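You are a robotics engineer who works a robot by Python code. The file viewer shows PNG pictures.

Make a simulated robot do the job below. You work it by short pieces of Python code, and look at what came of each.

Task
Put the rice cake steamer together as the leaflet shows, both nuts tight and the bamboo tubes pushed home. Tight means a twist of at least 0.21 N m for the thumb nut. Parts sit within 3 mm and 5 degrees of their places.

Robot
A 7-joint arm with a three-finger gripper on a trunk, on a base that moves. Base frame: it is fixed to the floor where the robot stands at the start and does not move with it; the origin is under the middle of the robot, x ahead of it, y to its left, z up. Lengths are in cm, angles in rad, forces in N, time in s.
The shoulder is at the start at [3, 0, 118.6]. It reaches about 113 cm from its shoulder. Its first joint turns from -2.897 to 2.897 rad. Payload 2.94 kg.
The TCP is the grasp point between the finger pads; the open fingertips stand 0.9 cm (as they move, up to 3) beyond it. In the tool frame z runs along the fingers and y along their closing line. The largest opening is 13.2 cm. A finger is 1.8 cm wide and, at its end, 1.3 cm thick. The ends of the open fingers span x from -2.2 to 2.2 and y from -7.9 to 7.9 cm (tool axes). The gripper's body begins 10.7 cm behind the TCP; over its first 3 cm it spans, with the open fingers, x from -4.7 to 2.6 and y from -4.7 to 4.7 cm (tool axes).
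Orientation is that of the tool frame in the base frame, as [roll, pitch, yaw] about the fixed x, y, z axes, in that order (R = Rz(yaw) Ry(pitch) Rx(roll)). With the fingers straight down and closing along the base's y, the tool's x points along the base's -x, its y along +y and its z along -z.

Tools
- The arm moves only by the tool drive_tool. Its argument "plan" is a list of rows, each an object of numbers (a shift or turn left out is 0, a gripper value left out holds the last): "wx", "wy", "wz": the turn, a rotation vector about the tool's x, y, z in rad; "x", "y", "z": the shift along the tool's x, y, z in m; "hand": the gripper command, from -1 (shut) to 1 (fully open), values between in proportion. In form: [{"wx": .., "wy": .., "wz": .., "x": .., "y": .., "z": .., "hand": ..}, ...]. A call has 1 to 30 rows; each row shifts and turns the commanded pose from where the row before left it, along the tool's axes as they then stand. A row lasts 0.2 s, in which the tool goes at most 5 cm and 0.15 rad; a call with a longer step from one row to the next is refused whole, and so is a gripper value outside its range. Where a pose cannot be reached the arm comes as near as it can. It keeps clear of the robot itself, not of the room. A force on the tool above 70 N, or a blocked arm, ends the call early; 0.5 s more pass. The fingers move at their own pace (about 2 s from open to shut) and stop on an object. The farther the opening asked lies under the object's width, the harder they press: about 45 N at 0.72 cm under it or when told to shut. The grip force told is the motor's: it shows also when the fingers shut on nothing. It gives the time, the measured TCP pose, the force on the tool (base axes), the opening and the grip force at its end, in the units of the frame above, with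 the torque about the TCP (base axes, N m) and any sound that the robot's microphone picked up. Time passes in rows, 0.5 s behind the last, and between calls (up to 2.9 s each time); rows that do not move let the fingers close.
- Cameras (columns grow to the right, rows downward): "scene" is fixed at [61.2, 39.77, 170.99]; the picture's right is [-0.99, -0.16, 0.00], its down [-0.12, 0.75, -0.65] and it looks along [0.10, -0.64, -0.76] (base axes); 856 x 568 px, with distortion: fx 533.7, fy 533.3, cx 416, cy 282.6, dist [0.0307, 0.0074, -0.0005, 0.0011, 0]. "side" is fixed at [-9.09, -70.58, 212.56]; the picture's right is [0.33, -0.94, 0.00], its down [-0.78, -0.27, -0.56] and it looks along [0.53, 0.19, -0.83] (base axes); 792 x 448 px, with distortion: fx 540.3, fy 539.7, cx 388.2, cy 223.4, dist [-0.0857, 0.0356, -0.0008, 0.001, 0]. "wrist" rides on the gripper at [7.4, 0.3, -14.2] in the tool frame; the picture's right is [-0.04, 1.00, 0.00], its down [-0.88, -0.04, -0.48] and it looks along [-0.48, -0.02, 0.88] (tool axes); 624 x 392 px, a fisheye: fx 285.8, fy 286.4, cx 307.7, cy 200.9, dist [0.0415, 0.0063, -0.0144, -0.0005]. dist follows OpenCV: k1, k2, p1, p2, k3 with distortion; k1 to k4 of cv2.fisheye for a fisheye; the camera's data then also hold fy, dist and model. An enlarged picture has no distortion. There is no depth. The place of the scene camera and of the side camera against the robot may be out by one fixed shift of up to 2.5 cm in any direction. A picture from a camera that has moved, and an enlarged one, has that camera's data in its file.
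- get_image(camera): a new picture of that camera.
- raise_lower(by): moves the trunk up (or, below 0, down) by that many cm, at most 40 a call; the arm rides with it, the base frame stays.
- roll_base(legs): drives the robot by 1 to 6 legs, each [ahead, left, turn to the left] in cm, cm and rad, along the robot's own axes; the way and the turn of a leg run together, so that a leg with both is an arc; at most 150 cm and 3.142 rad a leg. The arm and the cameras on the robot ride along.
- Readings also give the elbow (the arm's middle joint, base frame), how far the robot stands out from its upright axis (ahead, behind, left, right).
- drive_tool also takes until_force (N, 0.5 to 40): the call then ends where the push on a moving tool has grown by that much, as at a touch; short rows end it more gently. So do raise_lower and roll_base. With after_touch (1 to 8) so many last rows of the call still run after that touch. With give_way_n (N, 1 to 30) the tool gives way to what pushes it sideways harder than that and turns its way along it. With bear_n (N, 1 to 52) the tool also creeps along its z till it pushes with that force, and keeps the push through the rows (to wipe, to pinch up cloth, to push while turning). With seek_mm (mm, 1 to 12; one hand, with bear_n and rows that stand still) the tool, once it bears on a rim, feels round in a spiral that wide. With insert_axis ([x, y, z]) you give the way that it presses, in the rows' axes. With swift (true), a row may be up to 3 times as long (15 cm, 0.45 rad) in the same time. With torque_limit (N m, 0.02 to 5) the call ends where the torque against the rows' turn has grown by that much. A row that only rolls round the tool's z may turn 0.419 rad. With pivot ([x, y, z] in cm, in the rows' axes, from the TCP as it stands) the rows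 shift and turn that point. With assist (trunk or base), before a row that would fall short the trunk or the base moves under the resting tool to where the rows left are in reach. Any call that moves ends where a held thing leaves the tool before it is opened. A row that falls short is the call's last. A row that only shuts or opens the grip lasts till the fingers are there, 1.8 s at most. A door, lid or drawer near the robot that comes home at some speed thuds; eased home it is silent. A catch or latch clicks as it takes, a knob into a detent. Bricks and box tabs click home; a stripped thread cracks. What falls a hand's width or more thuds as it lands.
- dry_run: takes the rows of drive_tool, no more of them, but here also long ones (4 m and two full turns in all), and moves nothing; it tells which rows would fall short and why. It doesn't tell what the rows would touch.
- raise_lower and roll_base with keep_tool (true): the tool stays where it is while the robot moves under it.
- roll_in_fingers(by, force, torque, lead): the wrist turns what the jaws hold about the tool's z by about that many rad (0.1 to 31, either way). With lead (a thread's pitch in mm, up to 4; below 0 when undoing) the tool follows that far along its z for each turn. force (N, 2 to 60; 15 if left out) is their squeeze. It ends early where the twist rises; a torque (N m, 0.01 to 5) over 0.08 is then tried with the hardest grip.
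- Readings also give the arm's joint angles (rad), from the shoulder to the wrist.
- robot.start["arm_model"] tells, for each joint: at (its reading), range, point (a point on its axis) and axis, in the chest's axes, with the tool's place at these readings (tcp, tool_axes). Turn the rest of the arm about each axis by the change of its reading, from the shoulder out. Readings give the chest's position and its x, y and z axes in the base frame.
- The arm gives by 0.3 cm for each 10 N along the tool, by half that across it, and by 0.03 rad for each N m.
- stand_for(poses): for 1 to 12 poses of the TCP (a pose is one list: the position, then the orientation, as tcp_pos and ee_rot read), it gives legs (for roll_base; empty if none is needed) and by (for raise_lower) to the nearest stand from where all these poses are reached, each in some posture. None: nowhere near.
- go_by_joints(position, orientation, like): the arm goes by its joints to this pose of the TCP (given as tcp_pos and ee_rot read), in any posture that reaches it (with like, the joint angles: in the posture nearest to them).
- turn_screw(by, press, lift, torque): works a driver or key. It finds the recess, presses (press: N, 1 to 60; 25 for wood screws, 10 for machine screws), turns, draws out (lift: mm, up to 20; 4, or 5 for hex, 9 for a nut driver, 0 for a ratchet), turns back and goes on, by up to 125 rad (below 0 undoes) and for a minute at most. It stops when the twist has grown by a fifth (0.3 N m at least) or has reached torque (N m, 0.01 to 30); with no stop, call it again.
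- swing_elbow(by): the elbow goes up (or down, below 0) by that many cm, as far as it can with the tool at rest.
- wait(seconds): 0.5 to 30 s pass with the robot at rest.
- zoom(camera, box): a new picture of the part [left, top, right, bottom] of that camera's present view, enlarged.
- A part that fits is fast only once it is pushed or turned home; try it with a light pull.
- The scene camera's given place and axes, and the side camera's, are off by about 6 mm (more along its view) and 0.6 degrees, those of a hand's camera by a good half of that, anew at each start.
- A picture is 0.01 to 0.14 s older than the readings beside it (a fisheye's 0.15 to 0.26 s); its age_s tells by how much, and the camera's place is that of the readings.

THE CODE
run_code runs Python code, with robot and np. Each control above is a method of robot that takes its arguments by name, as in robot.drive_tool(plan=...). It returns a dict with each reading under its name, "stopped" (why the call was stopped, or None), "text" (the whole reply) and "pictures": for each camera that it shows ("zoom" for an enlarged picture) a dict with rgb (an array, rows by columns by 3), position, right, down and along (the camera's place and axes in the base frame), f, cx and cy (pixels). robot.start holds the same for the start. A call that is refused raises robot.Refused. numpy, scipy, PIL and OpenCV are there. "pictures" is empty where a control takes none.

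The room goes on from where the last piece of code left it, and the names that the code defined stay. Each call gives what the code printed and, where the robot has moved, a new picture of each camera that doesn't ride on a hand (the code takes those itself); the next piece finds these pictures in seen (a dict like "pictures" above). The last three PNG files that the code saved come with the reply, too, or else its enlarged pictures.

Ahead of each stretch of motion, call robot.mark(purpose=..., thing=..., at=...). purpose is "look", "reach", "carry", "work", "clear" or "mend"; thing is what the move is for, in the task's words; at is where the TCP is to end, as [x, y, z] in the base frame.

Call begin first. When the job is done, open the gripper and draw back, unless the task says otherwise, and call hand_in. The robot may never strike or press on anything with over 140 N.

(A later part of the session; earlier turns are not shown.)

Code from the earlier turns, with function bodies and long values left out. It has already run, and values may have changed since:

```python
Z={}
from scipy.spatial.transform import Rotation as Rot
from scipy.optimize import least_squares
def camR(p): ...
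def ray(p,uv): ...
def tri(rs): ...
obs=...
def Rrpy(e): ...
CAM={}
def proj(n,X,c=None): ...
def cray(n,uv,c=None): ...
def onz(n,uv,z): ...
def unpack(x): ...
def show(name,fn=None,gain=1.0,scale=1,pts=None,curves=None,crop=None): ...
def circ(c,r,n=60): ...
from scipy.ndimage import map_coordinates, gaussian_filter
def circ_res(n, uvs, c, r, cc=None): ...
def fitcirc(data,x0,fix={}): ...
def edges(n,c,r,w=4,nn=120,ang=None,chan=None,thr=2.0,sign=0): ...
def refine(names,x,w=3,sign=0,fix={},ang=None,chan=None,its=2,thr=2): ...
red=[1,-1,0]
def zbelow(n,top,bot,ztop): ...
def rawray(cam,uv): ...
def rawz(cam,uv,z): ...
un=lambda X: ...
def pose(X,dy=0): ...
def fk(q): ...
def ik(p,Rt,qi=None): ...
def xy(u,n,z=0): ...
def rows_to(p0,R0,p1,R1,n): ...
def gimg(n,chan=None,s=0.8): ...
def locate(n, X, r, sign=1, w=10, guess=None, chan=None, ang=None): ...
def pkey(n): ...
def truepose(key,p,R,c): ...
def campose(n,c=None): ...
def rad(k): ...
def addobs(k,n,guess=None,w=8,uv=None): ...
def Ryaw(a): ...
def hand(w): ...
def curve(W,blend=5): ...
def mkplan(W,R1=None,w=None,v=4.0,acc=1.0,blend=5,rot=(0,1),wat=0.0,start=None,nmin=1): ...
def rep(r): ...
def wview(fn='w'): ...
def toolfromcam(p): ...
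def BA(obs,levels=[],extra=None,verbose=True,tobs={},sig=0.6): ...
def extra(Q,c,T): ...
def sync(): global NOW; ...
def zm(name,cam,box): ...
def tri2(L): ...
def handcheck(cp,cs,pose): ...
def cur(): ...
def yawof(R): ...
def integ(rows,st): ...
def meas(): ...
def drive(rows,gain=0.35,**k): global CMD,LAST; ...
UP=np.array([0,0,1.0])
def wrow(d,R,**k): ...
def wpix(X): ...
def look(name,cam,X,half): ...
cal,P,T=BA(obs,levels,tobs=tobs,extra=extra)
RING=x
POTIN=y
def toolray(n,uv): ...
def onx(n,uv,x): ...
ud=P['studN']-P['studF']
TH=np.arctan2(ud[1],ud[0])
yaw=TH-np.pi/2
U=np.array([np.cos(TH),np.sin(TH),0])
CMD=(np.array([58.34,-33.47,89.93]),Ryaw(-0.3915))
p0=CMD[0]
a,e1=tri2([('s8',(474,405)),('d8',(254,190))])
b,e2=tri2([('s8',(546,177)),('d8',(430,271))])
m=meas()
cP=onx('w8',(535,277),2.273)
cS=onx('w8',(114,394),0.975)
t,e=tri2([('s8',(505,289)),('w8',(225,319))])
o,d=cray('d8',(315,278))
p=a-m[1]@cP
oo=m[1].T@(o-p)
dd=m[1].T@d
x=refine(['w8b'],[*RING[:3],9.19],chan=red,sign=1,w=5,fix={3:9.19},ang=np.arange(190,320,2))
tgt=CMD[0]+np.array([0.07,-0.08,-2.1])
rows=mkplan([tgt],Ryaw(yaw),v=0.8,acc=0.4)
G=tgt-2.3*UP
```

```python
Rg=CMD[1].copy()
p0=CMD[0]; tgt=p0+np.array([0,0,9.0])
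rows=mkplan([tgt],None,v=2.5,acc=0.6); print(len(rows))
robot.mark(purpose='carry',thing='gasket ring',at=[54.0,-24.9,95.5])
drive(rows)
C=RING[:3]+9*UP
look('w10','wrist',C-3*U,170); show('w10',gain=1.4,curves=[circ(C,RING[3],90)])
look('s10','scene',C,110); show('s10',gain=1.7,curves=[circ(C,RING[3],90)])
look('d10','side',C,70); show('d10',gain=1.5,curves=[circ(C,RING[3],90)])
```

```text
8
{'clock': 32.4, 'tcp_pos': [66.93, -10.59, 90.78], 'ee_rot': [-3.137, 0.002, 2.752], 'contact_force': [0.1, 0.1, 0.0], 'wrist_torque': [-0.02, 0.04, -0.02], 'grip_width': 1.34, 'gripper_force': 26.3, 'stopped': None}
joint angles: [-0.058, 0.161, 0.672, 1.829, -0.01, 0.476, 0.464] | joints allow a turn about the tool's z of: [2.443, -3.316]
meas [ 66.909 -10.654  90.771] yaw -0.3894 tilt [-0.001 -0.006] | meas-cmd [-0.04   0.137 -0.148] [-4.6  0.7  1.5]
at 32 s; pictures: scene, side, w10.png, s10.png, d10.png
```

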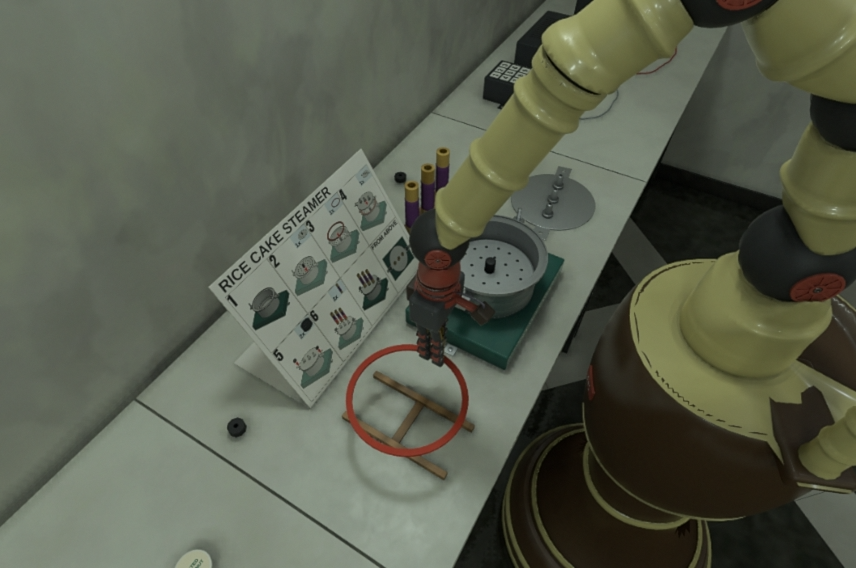

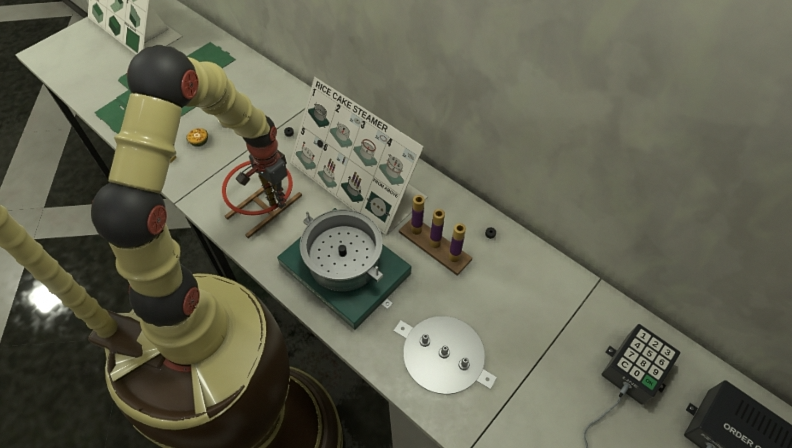

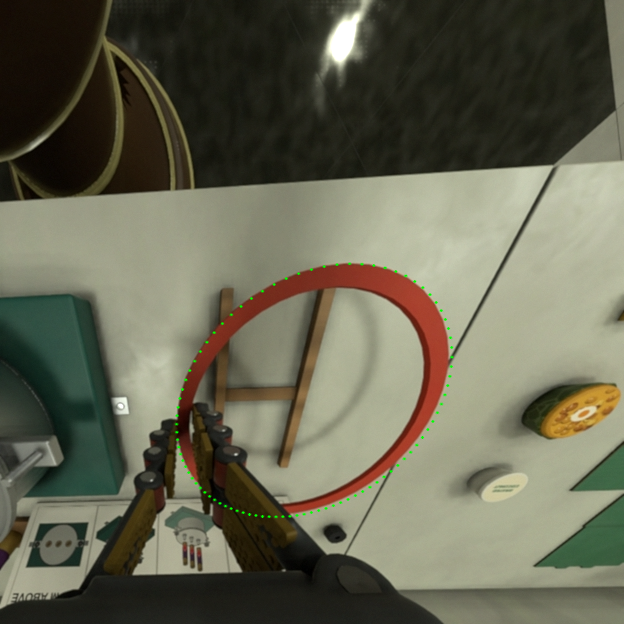

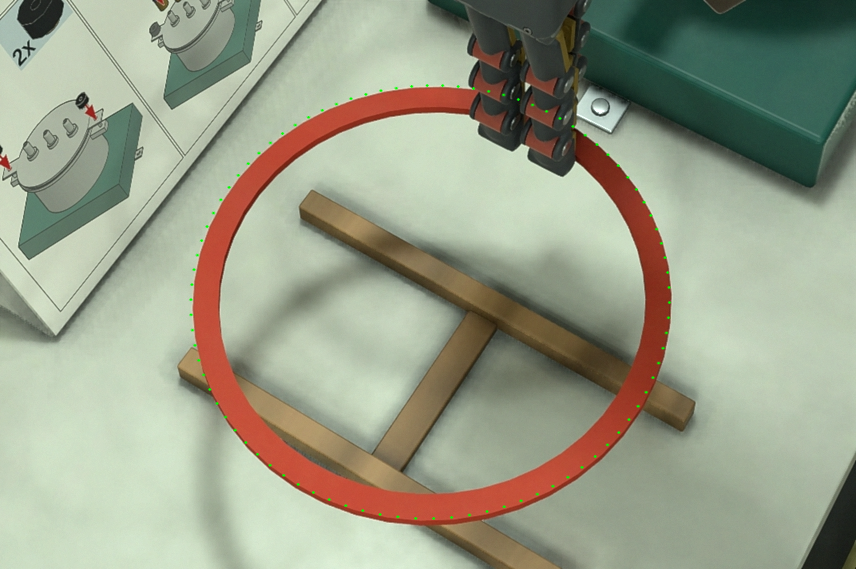

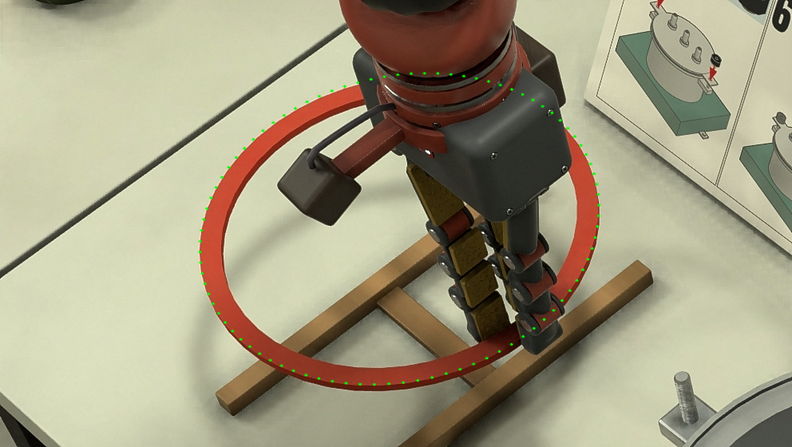

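```python
RO,RI,RT=10.296,9.19,0.46
def ringpts(n,x,t,outer):
    c=x[:3]; Rr=Rot.from_rotvec([x[3],x[4],0]).as_matrix(); o,_=campose(n)
    e=np.stack([np.cos(t),np.sin(t),0*t],1)@Rr.T; r=RO if outer else RI; Q=c+r*e
    vis=((o-Q)*e).sum(1)*(1 if outer else -1)>0
    return Q-np.outer(vis*RT,Rr[:,2]),e
def fitring(names,x,ws=(10,4,2.5),verbose=True):
    x=np.array(x,float); t=np.linspace(0,2*np.pi,144,endpoint=False)
    G={n:Z[n]['rgb'].astype(float) for n in names}
    G={n:gaussian_filter((g[...,0]-g[...,1])/(g.sum(2)+30)*300,0.7) for n,g in G.items()}
    for w in ws:
        D=[]
        for n in names:
            g=G[n]
            for outer in (True,False):
                Q,e=ringpts(n,x,t,outer); C=proj(n,Q); Tn=proj(n,Q+0.01*np.cross([0,0,1],e))-C
                Nn=np.stack([Tn[:,1],-Tn[:,0]],1); Nn/=np.linalg.norm(Nn,axis=1)[:,None]; Nn*=np.sign(((proj(n,Q+0.01*e*(1 if outer else -1))-C)*Nn).sum(1))[:,None]
                s=np.arange(-w,w+.01,.25); I=[];Pn=[]
                for i,(a,b) in enumerate(zip(C,Nn)):
                    if not(w+2<a[0]<g.shape[1]-w-3 and w+2<a[1]<g.shape[0]-w-3): continue
                    v=map_coordinates(g,[a[1]+s*b[1],a[0]+s*b[0]],order=1); d=-np.gradient(v,.25); j=np.argmax(d)
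                    if d[j]>12 and 0<j<len(s)-1 and v[:j].max()>70 and v[j:].min()<25:
                        wgt=np.clip(d[max(0,j-6):j+7],0,None); I.append(i); Pn.append(a+(wgt@s[max(0,j-6):j+7])/wgt.sum()*b)
                if I: D.append((n,outer,np.array(I),np.array(Pn),Nn[I]))
        f=lambda y: np.concatenate([((proj(n,ringpts(n,y,t[I],o)[0])-Pn)*Nn).sum(1) for n,o,I,Pn,Nn in D])
        s=least_squares(f,x,loss='cauchy',f_scale=0.7,x_scale=[1,1,1,.1,.1]); x=s.x
    if verbose: print(names,x[:3],'tilt mrad',(x[3:]*1000).round(1),'med',np.median(np.abs(s.fun)).round(2),len(s.fun))
    return x
xr=fitring(['s10','d10'],[*C,0,0]); xw=fitring(['w10'],xr)
fitring(['s_ring','d_ring2'],[*RING[:3],0,0])
m=meas()
for x,ps in ((xr,m),(xw,NOW)):
    nr=Rot.from_rotvec([x[3],x[4],0]).as_matrix()[:,2]; print('in tool',ps[1].T@(x[:3]-ps[0]),ps[1].T@nr)
```

```text
['s10', 'd10'] [70.453 -1.859 88.905] tilt mrad [-3.8  3.2] med 0.39 456
['w10'] [70.465 -1.754 88.718] tilt mrad [-8.7 -8.6] med 0.56 215
['s_ring', 'd_ring2'] [70.536 -1.869 79.973] tilt mrad [-2.   0.6] med 0.23 525
in tool [0.063 9.491 1.814] [-0.003 -0.001 -1.   ]
in tool [0.095 9.663 1.983] [ 0.01  -0.002 -1.   ]
at 32 s; pictures: none, as the robot has not moved
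```

```python
def mkplan(W,R1=None,w=None,v=4.0,acc=1.0,blend=5,rot=(0,1),wat=0.0,start=None,nmin=1,piv=None):
    p0,R0=start or cur(); R1=R0 if R1 is None else R1; piv=np.zeros(3) if piv is None else np.array(piv,float)
    C,s=curve([p0+R0@piv]+list(W),blend); L=s[-1]; wv=Rot.from_matrix(R0.T@R1).as_rotvec()
    for n in range(nmin,31):
        st=np.minimum(v,acc*(np.minimum(np.arange(n),np.arange(n)[::-1])+0.6))
        if st.sum()<L and n<30: continue
        ss=np.cumsum(st)/st.sum()*L
        f=np.clip((ss/L-rot[0])/(rot[1]-rot[0]),0,1); f=0.5*f+0.5*f*f*(3-2*f)
        rows=[]; p,R=p0,R0; PP=[]; ok=True
        for si,fi in zip(ss,f):
            Rn=R0@Rot.from_rotvec(wv*fi).as_matrix(); pn=np.array([np.interp(si,s,C[:,j]) for j in range(3)])-Rn@piv
            d=R.T@(pn-p)/100; dw=Rot.from_matrix(R.T@Rn).as_rotvec()
            if np.linalg.norm(d)>0.049 or np.linalg.norm(dw)>0.145: ok=False
            row={k:float(a) for k,a in dict(x=d[0],y=d[1],z=d[2],wx=dw[0],wy=dw[1],wz=dw[2]).items()}
            if w is not None and si/L>=wat: row['hand']=hand(w)
            rows.append(row); p,R=pn,Rn; PP.append(pn)
        if ok: break
    assert ok
    mkplan.last=np.array(PP)
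    return rows
PC=POTIN[:2]; ZS=POTIN[2]
pv=np.array([0.07,9.52,1.9]); c0=CMD[0]+CMD[1]@pv; print(c0)
R1=Ryaw(yaw+np.radians(35))
rows=mkplan([[c0[0],c0[1],97.6],[PC[0],PC[1],97.6],[PC[0],PC[1],93.8]],R1,v=3.4,acc=0.8,blend=[5,3.5],rot=(0.1,0.85),piv=pv)
print(len(rows),[un(p).round(1).tolist() for p in mkplan.last])
robot.mark(purpose='carry',thing='gasket ring',at=(mkplan.last[-1]-[0,0,0.7]).round(1).tolist())
drive(rows)
C=np.array([*PC,93.8])
look('w11','wrist',C-3*R1[:,1],170); show('w11',gain=1.3)
look('s11','scene',C,80); show('s11',gain=1.6)
look('d11','side',C,72); show('d11',gain=1.3)
xr=fitring(['s11','d11'],[*C,0,0]); print(xr[:2]-PC)
```

```text
[70.493 -1.918 88.943]
17 [[15.6, 66.0, 91.3], [15.6, 66.0, 92.6], [15.6, 66.0, 94.6], [15.0, 66.2, 97.4], [12.5, 66.8, 99.3], [9.3, 67.5, 99.5], [6.1, 68.2, 99.5], [2.9, 69.0, 99.5], [-0.2, 69.8, 99.5], [-3.2, 70.5, 99.5], [-6.2, 71.2, 99.5], [-9.3, 71.7, 99.5], [-12.4, 72.1, 99.5], [-15.1, 72.2, 99.0], [-16.3, 72.3, 97.4], [-16.5, 72.3, 96.2], [-16.5, 72.3, 95.7]]
{'clock': 36.8, 'tcp_pos': [60.3, -42.82, 95.62], 'ee_rot': [3.141, 0.003, -2.924], 'contact_force': [-0.3, 0.3, 0.5], 'wrist_torque': [-0.07, 0.0, 0.0], 'grip_width': 1.34, 'gripper_force': 26.2, 'stopped': None}
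joint angles: [0.648, 0.148, 0.606, 1.778, 0.007, 0.607, -0.866] | joints allow a turn about the tool's z of: [3.84, -2.094]
meas [ 60.36  -42.89   95.662] yaw 0.218 tilt [0.001 0.002] | meas-cmd [-0.122 -0.053 -0.038] [ 1.9 -1.4 -1.2]
['s11', 'd11'] [ 58.193 -33.489  93.781] tilt mrad [5.6 2.5] med 0.25 506
[-0.152  0.071]
at 37 s; pictures: scene, side, w11.png, s11.png, d11.png
```

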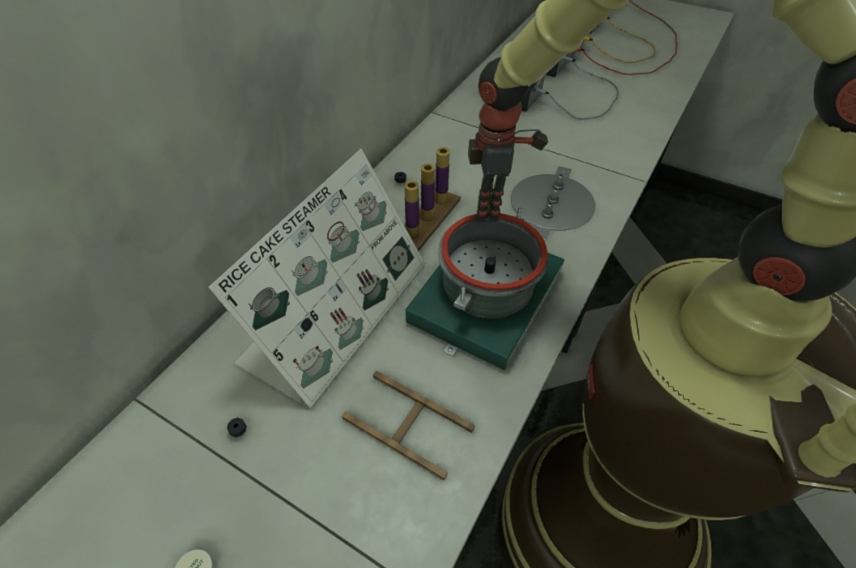

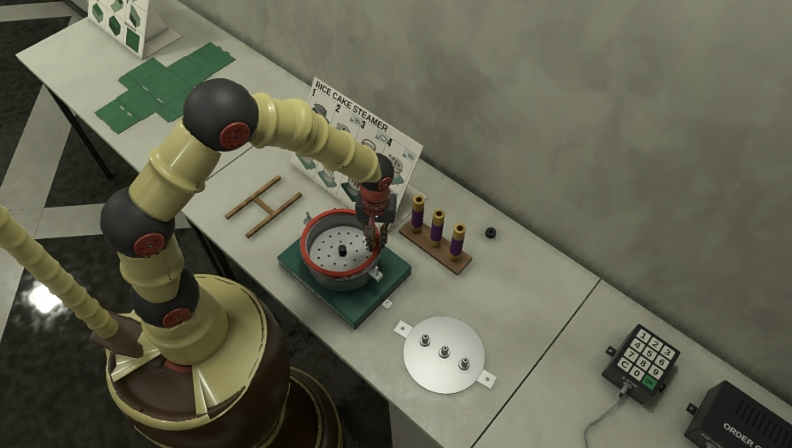

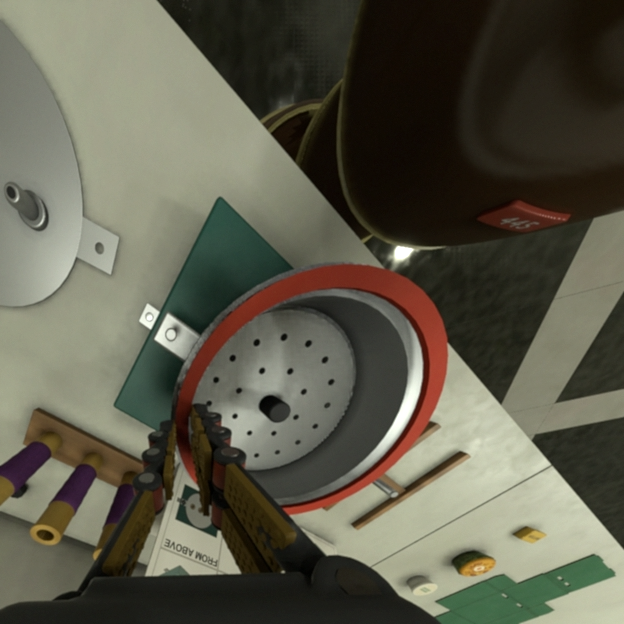

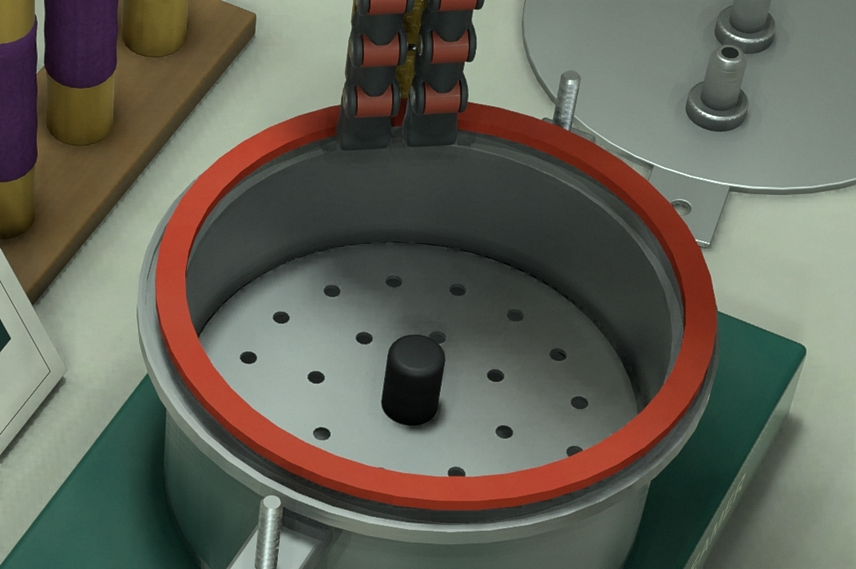

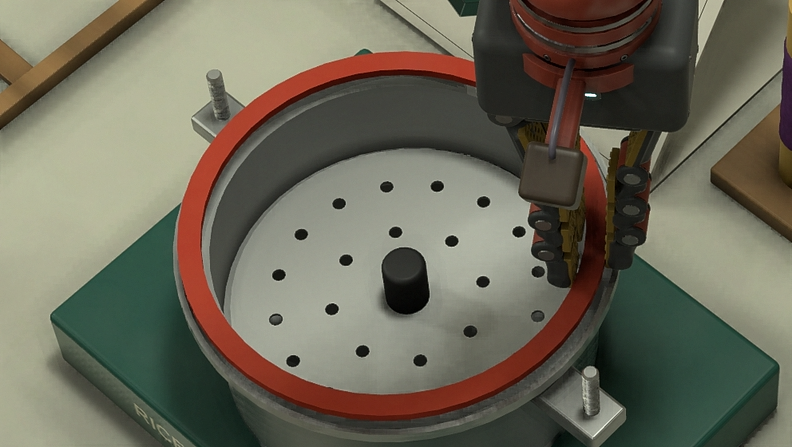

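```python
R=CMD[1]; wv=R.T@np.array([-0.011,-0.003,0])
r0=wrow([0.16,-0.06,-0.15],R,wx=float(wv[0]),wy=float(wv[1]),wz=float(wv[2])); R2=R@Rot.from_rotvec(wv).as_matrix()
rows=[r0]+[wrow([0,0,-0.15],R2)]*2+[wrow([0,0,-0.1],R2)]*7
robot.mark(purpose='carry',thing='gasket ring',at=[60.5,-42.9,94.9])
drive(rows,until_force=3)
C=np.array([*PC,93.0])
look('w12','wrist',NOW[0]-2.3*UP,60); show('w12',gain=1.3)
look('s12','scene',C,80); show('s12',gain=1.6)
look('d12','side',C,72); show('d12',gain=1.3)
xr=fitring(['s12','d12'],[*C,0,0]); print(xr[:2]-PC, xr[2]-RT-ZS)
```

```text
{'clock': 38.8, 'tcp_pos': [60.47, -42.88, 95.09], 'ee_rot': [-3.137, 0.0, -2.924], 'contact_force': [-0.1, 0.2, 0.5], 'wrist_torque': [-0.04, -0.02, 0.04], 'grip_width': 1.34, 'gripper_force': 26.2, 'stopped': "stopped in row 7: the force on the tool changed by as much as was asked; the commanded pose now lies on the row's line, as far along as the tool got"}
joint angles: [0.644, 0.157, 0.611, 1.772, -0.003, 0.593, -0.853] | joints allow a turn about the tool's z of: [3.84, -2.094]
meas [ 60.525 -42.918  95.111] yaw 0.2181 tilt [ 0.001 -0.004] | meas-cmd [-0.075 -0.004  0.574] [ 6.9  2.6 -0.6]
['s12', 'd12'] [ 58.394 -33.682  93.144] tilt mrad [-2.  3.] med 0.25 508
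[ 0.049 -0.123] 0.31061775126161706
at 39 s; pictures: scene, side, w12.png, s12.png, d12.png
```

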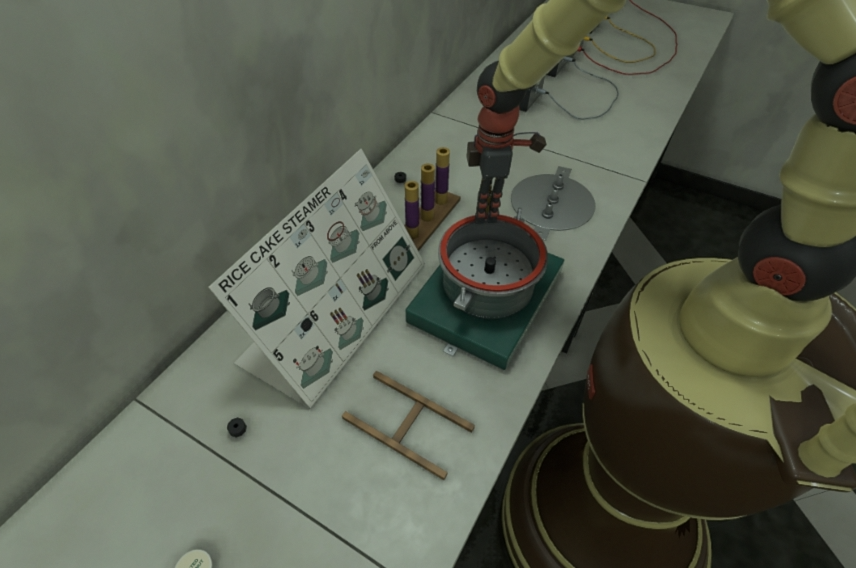

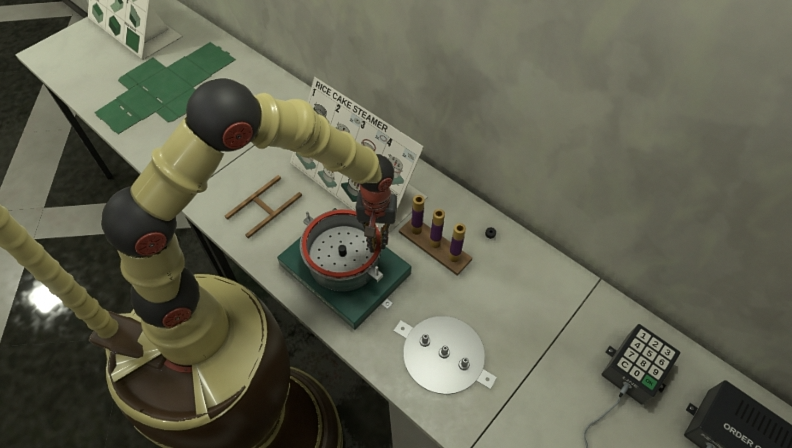

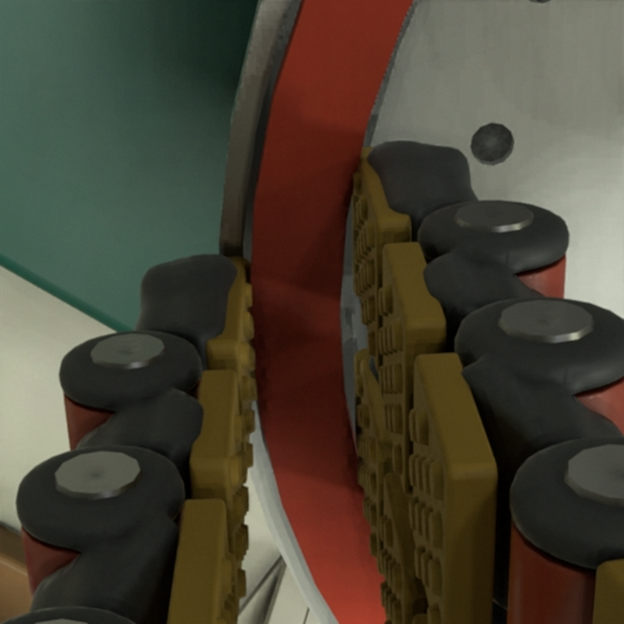

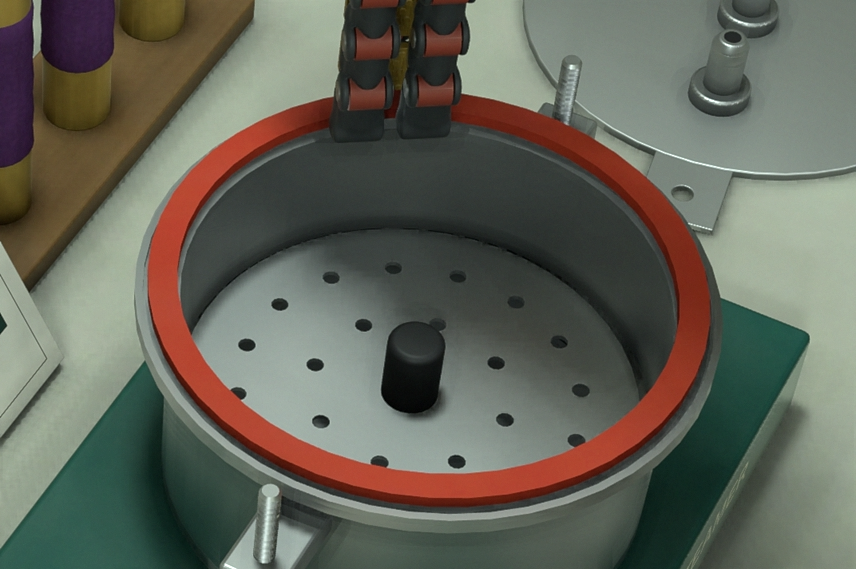

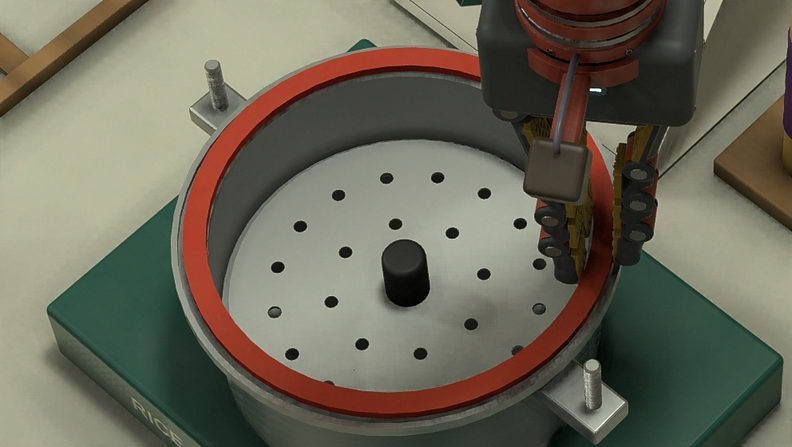

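```python
R=CMD[1]
robot.mark(purpose='carry',thing='gasket ring',at=[60.5,-42.8,95.1])
drive([wrow([-0.02,0.09,0],R),{'x':0.0},{'x':0.0},{'hand':hand(2.2)}])
look('w13','wrist',NOW[0]-2.3*UP,60); show('w13',gain=1.3)
look('s13','scene',C,80); show('s13',gain=1.6)
look('d13','side',C,72); show('d13',gain=1.3)
xr=fitring(['s13','d13'],[*PC,92.85,0,0]); print(xr[:2]-PC, xr[2]-RT-ZS)
```

```text
{'clock': 40.1, 'tcp_pos': [60.4, -42.81, 95.11], 'ee_rot': [-3.133, 0.001, -2.921], 'contact_force': [-0.9, 0.3, 1.6], 'wrist_torque': [0.02, 0.02, 0.05], 'grip_width': 2.19, 'gripper_force': 0.1, 'stopped': None}
mean force: [-0.01, -0.61, 1.9] | joint angles: [0.641, 0.154, 0.613, 1.777, -0.009, 0.59, -0.846] | joints allow a turn about the tool's z of: [3.84, -2.094]
meas [ 60.434 -42.764  95.149] yaw 0.2192 tilt [ 0.002 -0.008] | meas-cmd [-0.071  0.064  0.038] [-4.5 -1.1  1.1]
['s13', 'd13'] [ 58.305 -33.466  92.849] tilt mrad [0.1 0.6] med 0.26 476
[-0.039  0.093] 0.015903076602839405
at 40 s; pictures: scene, side, w13.png, s13.png, d13.png
```

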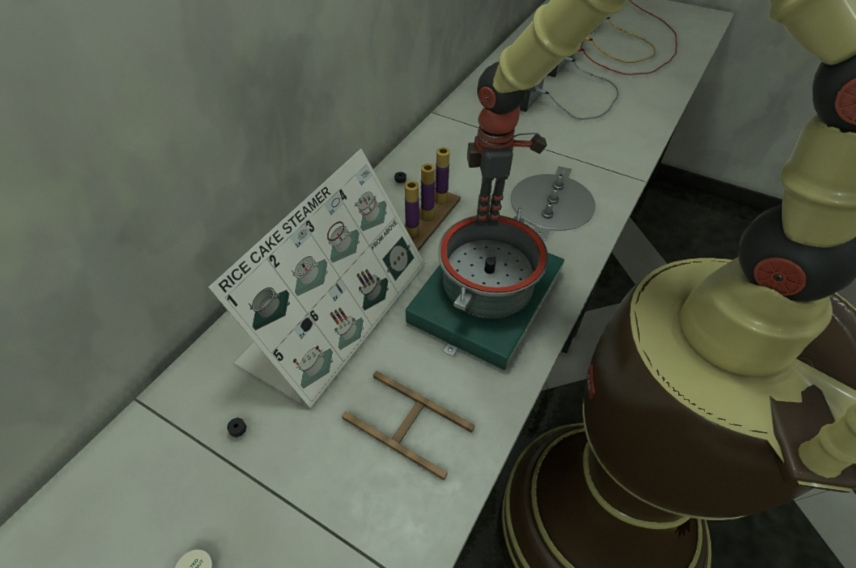

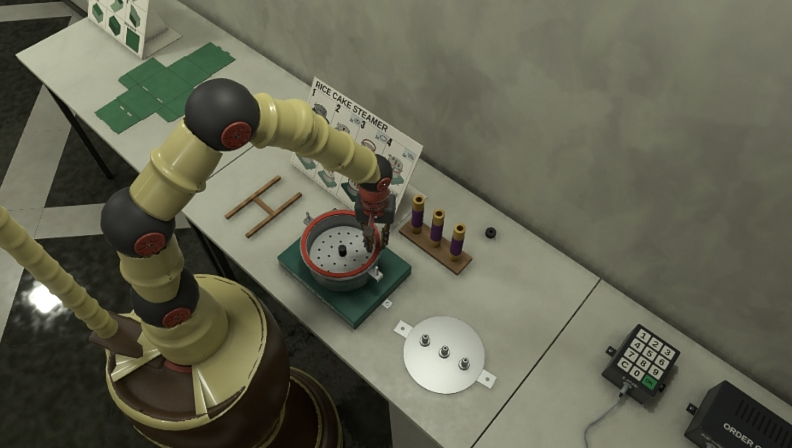

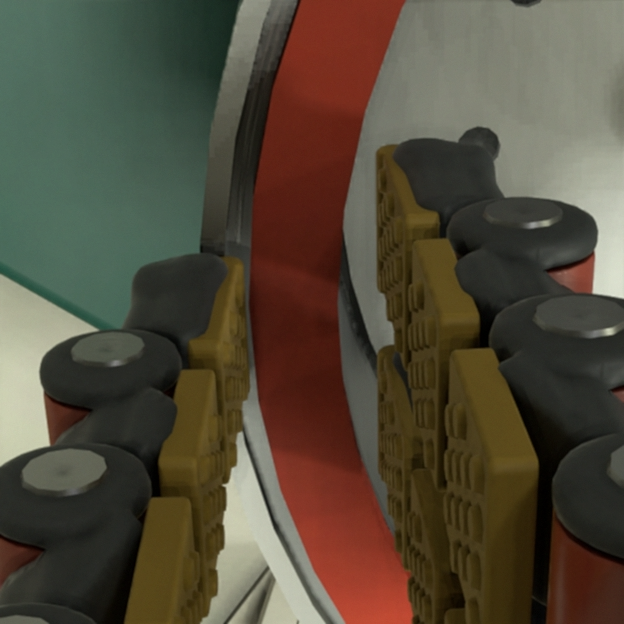

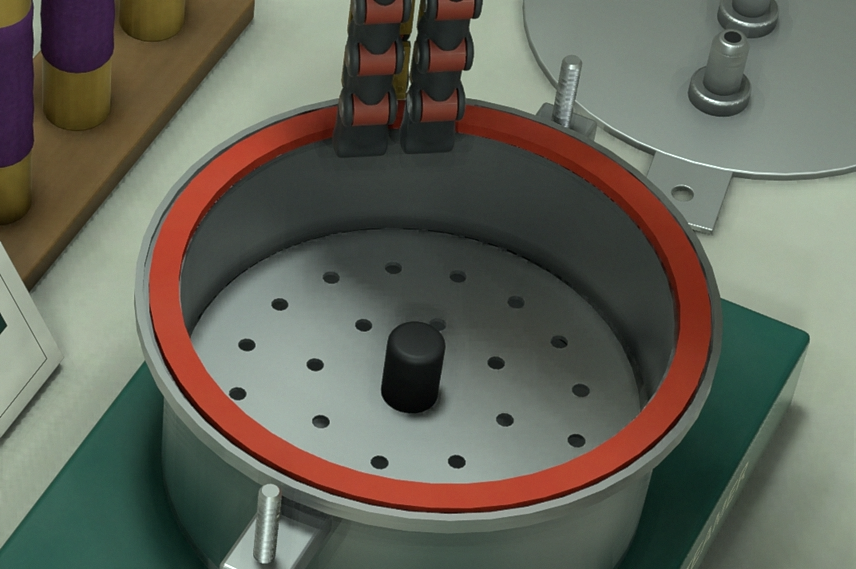

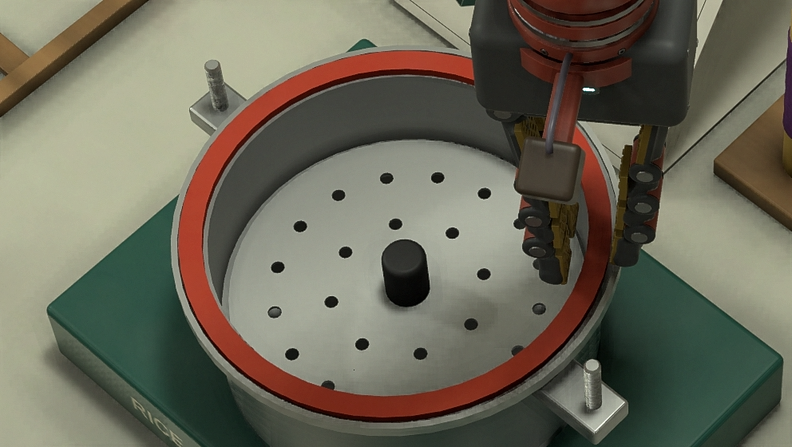

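```python
d=P['holeN']-P['holeF']; yl=np.arctan2(d[1],d[0])-np.pi/2; LC=P['nozM'].copy(); print(yl,LC,(P['holeN']+P['holeF'])/2)
p0=CMD[0]
rows=mkplan([[p0[0],p0[1],100.5],[LC[0]+1.5,LC[1]+2.2,99.5],[LC[0],LC[1],87]],Ryaw(yl),w=2.9,wat=0.15,v=4,acc=1.0,blend=[4,9],rot=(0.1,0.85))
print(len(rows),[un(p).round(1).tolist() for p in mkplan.last])
robot.mark(purpose='reach',thing='lid',at=[float(LC[0]),float(LC[1]),82.3])
drive(rows)
for k in ['holeF','holeN','nozM','nozF','nozN']:
    look('w14_'+k,'wrist',P[k],30)
    uv,s=locate('w14_'+k,P[k],rad(k),0 if k.startswith('hole') else 1,25); print(k,uv,round(s,1),onz('w14_'+k,uv,P[k][2])-P[k])
look('w14','wrist',LC,200); show('w14',gain=1.2,pts=[P[k] for k in ['holeF','holeN','nozM','nozF','nozN']])
show('w14_holeF',gain=1.3,pts=[P['holeF']]); show('w14_holeN',gain=1.3,pts=[P['holeN']])
```

```text
-0.2401616482297948 [ 43.66  -67.002  82.315] [ 43.646 -67.012  78.648]
15 [[-16.5, 72.2, 95.7], [-16.5, 72.2, 97.1], [-17.3, 72.1, 99.3], [-20.3, 71.4, 100.4], [-23.8, 70.6, 100.2], [-27.4, 69.8, 100.1], [-31.0, 69.1, 99.9], [-34.5, 68.3, 99.8], [-38.0, 67.5, 99.1], [-41.1, 66.8, 97.2], [-43.2, 66.4, 94.4], [-44.3, 66.1, 91.3], [-44.8, 66.0, 89.0], [-45.1, 66.0, 87.5], [-45.3, 65.9, 87.0]]
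{'clock': 43.3, 'tcp_pos': [43.65, -67.08, 86.95], 'ee_rot': [3.14, 0.006, 2.903], 'contact_force': [-0.6, 0.1, 0.3], 'wrist_torque': [0.03, 0.02, -0.03], 'grip_width': 2.92, 'gripper_force': 0.1, 'stopped': None}
joint angles: [1.178, 0.454, 0.597, 1.504, 0.012, 0.579, -0.944] | joints allow a turn about the tool's z of: [3.84, -1.92]
meas [ 43.681 -67.1    86.936] yaw -0.2389 tilt [0.006 0.001] | meas-cmd [ 0.021 -0.098 -0.064] [ 1.1 -5.7  1.3]
holeF [329.882 325.757] 2.9 [0.002 0.008 0.   ]
holeN [262.924 330.409] 4.2 [-0.055 -0.265  0.   ]
nozM [297.845 320.15 ] 3.9 [-0.028 -0.095  0.   ]
nozF [321.569 323.89 ] 3.2 [-0.013 -0.036  0.   ]
nozN [276.946 324.585] 4.8 [-0.05  -0.167  0.   ]
at 43 s; pictures: scene, side, w14.png, w14_holeF.png, w14_holeN.png
```

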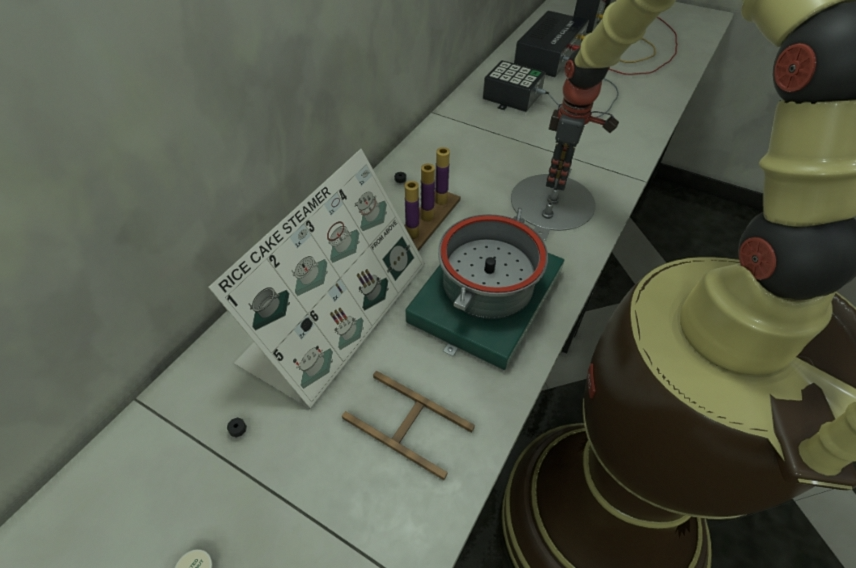

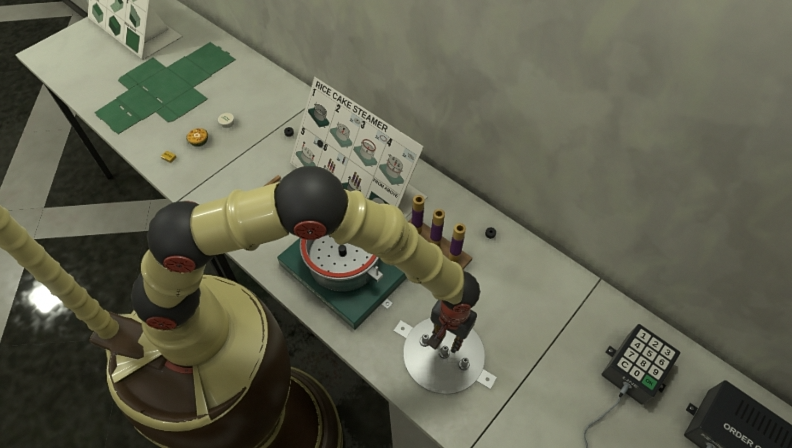

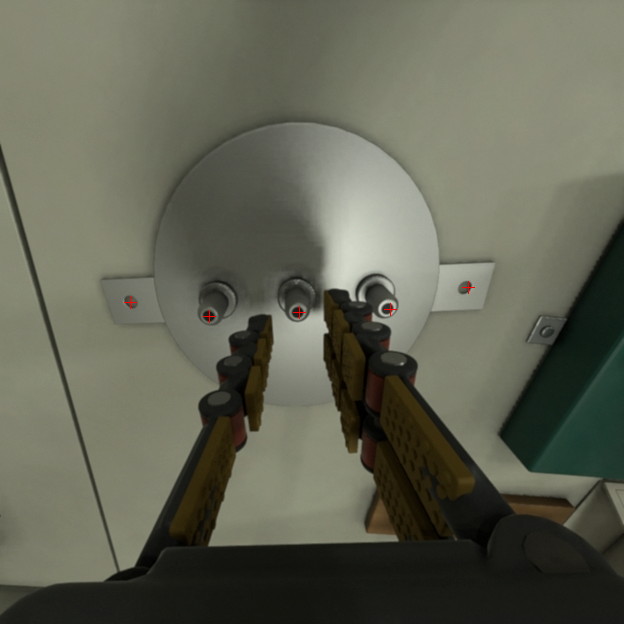

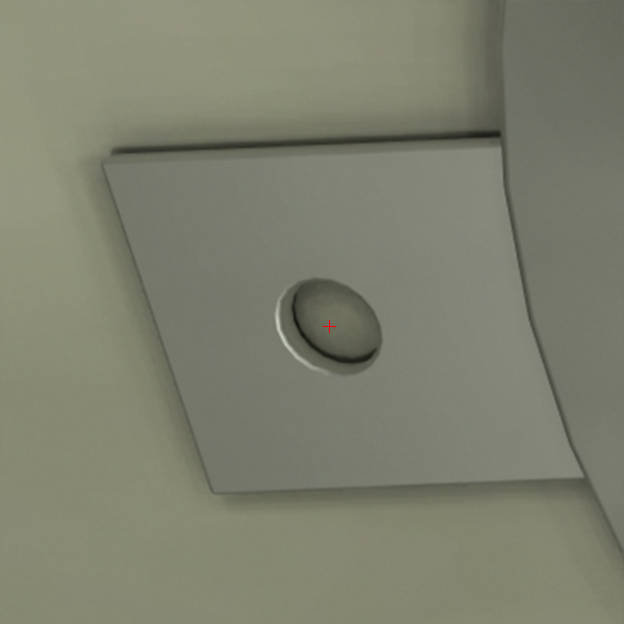

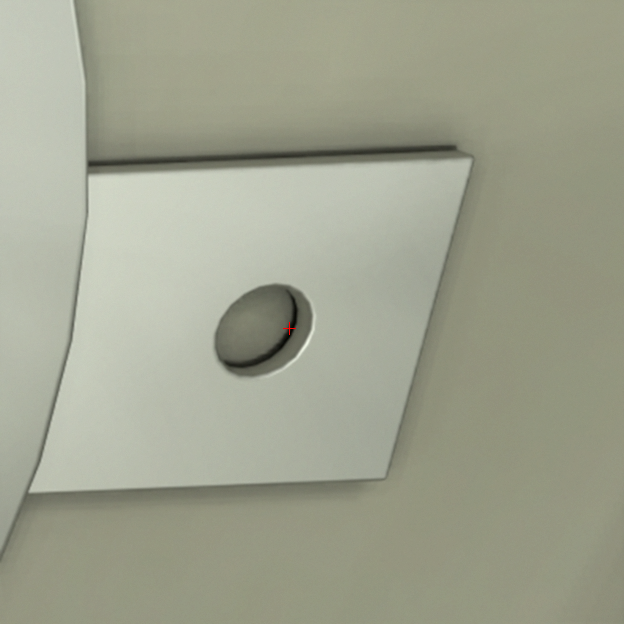

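```python
for k in ['holeF','holeN','nozM','nozF','nozN']:
    uv,s=locate('w14_'+k,P[k],rad(k),0 if k.startswith('hole') else 1,25)
    if k=='holeN': uv=(264.5,330.3)
    addobs(k,'w14_'+k,uv=uv)
rel=onz('w14_nozM',dict(obs['nozM'])['w14_nozM'],P['nozM'][2])-NOW[0]; print(rel, NOW[0])
tgt=np.array([CMD[0][0]+rel[0],CMD[0][1]+rel[1],82.25])
rows=mkplan([tgt],Ryaw(yl),v=1.6,acc=0.6); print(len(rows),tgt)
robot.mark(purpose='reach',thing='lid',at=tgt.round(2).tolist())
drive(rows+[{'x':0.0},{'hand':-1.0}])
look('w15','wrist',LC,200); show('w15',gain=1.2,pts=[P[k] for k in ['holeF','holeN','nozM','nozF','nozN']])
look('w15c','wrist',LC-1.5*UP,50); show('w15c',gain=1.4)
look('s15','scene',LC,55); show('s15',gain=1.7)
```

```text
[-0.079  0.024 -4.608] [ 43.712 -67.121  86.922]
6 [ 43.588 -67.013  82.25 ]
{'clock': 45.9, 'tcp_pos': [43.65, -67.06, 82.22], 'ee_rot': [-3.135, 0.006, 2.898], 'contact_force': [1.4, 0.7, -0.6], 'wrist_torque': [-0.05, -0.02, -0.11], 'grip_width': 1.66, 'gripper_force': 45.1, 'stopped': None}
mean force: [0.1, 0.33, 0.27] | joint angles: [1.178, 0.527, 0.627, 1.471, 0.007, 0.504, -0.934] | joints allow a turn about the tool's z of: [3.84, -1.92]
meas [ 43.671 -67.02   82.255] yaw -0.243 tilt [ 0.005 -0.007] | meas-cmd [ 0.083 -0.007  0.005] [-7.3 -4.6 -2.9]
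at 46 s; pictures: scene, side, w15.png, w15c.png, s15.png
```

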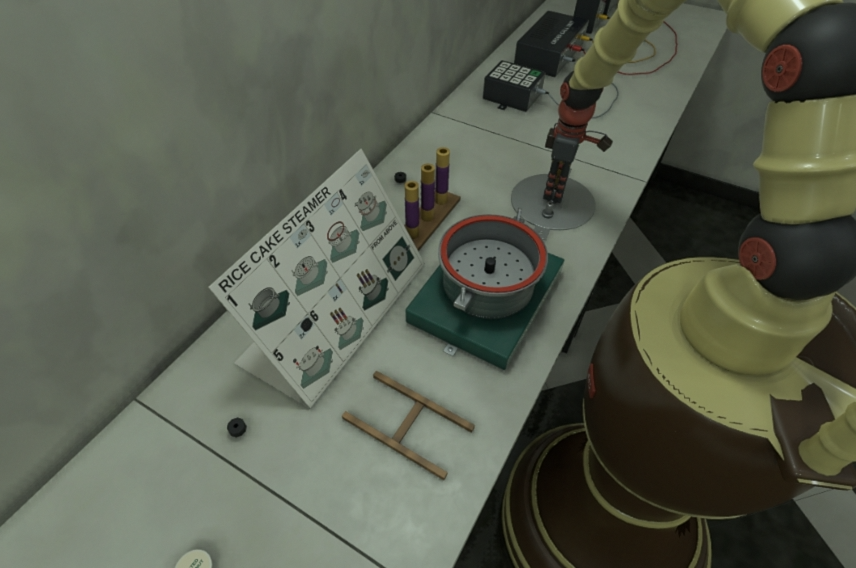

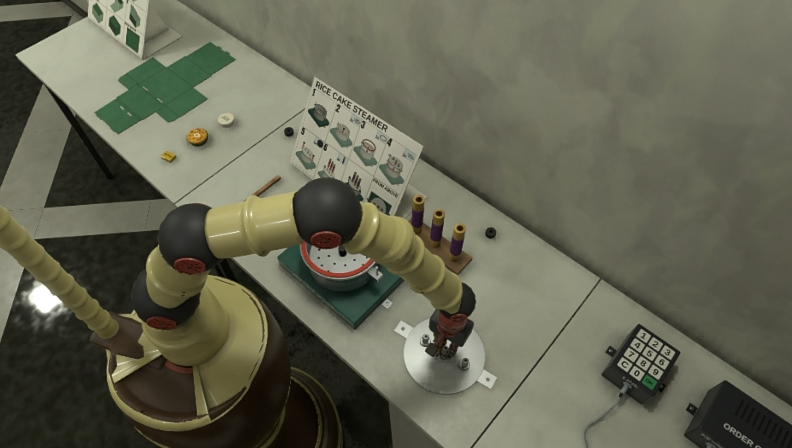

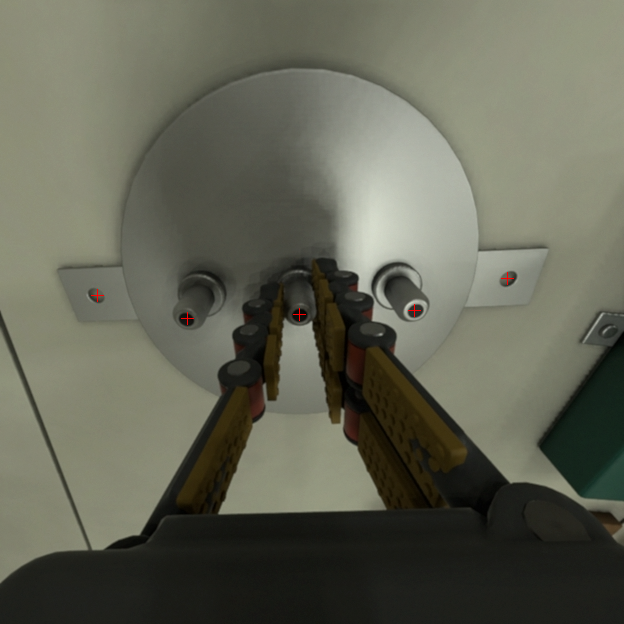

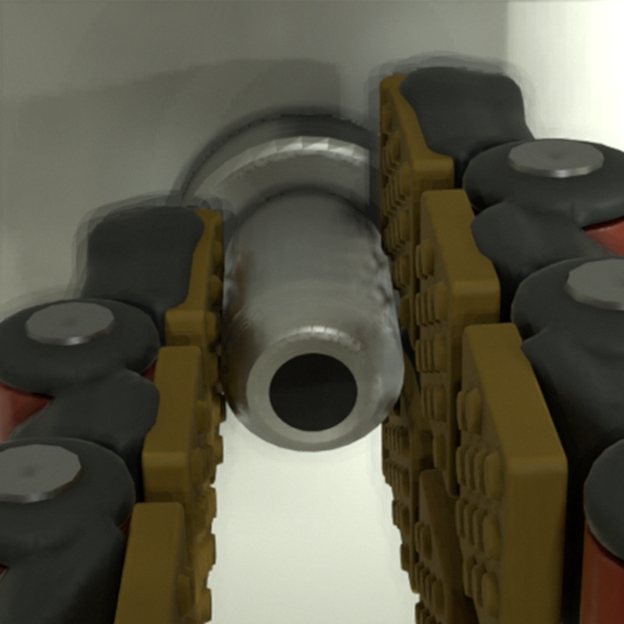

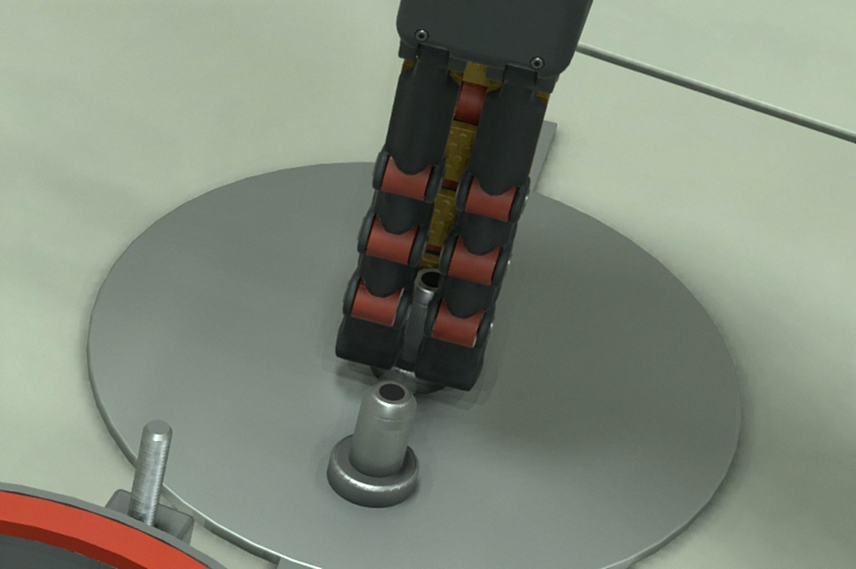

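```python
m=meas(); pv=m[1].T@(np.array([43.646,-67.012,78.65])-m[0]); print(pv)
Rrel=m[1].T@Ryaw(yl)      # lid frame in the tool
R1=Ryaw(yaw)@Rrel.T
SM=(P['studF']+P['studN'])/2
c0=CMD[0]+CMD[1]@pv
rows=mkplan([[c0[0],c0[1],97.3],[SM[0],SM[1],97.3],[SM[0],SM[1],95.2]],R1,v=3.6,acc=0.8,blend=[5,2.0],rot=(0.15,0.85),piv=pv)
print(len(rows),[un(p).round(1).tolist() for p in mkplan.last])
robot.mark(purpose='carry',thing='lid',at=[float(SM[0]),float(SM[1]),96.7])
drive(rows)
look('w16F','wrist',P['studF']+.4*UP,30); show('w16F',gain=1.3,pts=[P['studF']])
look('w16N','wrist',P['studN']+.4*UP,30); show('w16N',gain=1.3,pts=[P['studN']])
look('s16','scene',SM,85); show('s16',gain=1.6)
```

```text
[0.049 0.023 3.604]
20 [[-45.3, 65.9, 82.7], [-45.3, 65.9, 83.9], [-45.3, 65.9, 86.0], [-45.3, 65.9, 88.7], [-45.3, 65.9, 92.2], [-45.3, 65.9, 95.7], [-44.5, 65.9, 99.0], [-41.7, 66.0, 100.8], [-38.2, 66.1, 100.9], [-34.7, 66.1, 100.9], [-31.3, 66.2, 100.9], [-27.8, 66.3, 100.9], [-24.3, 66.4, 100.9], [-20.8, 66.5, 100.9], [-17.4, 66.6, 100.9], [-13.9, 66.6, 100.9], [-11.1, 66.7, 100.9], [-9.3, 66.8, 100.4], [-8.8, 66.8, 99.3], [-8.8, 66.8, 98.8]]
{'clock': 50.2, 'tcp_pos': [58.43, -33.51, 98.63], 'ee_rot': [-3.134, 0.008, 2.748], 'contact_force': [0.4, -0.5, -6.0], 'wrist_torque': [0.0, -0.03, -0.02], 'grip_width': 1.66, 'gripper_force': 45.1, 'stopped': None}
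joint angles: [0.492, -0.038, 0.63, 1.946, -0.009, 0.595, -0.084] | joints allow a turn about the tool's z of: [2.967, -2.793]
meas [ 58.459 -33.531  98.659] yaw -0.3931 tilt [ 0.003 -0.009] | meas-cmd [ 0.096  0.069 -0.145] [-0.7 -0.   1.5]
at 50 s; pictures: scene, side, w16F.png, w16N.png, s16.png
```

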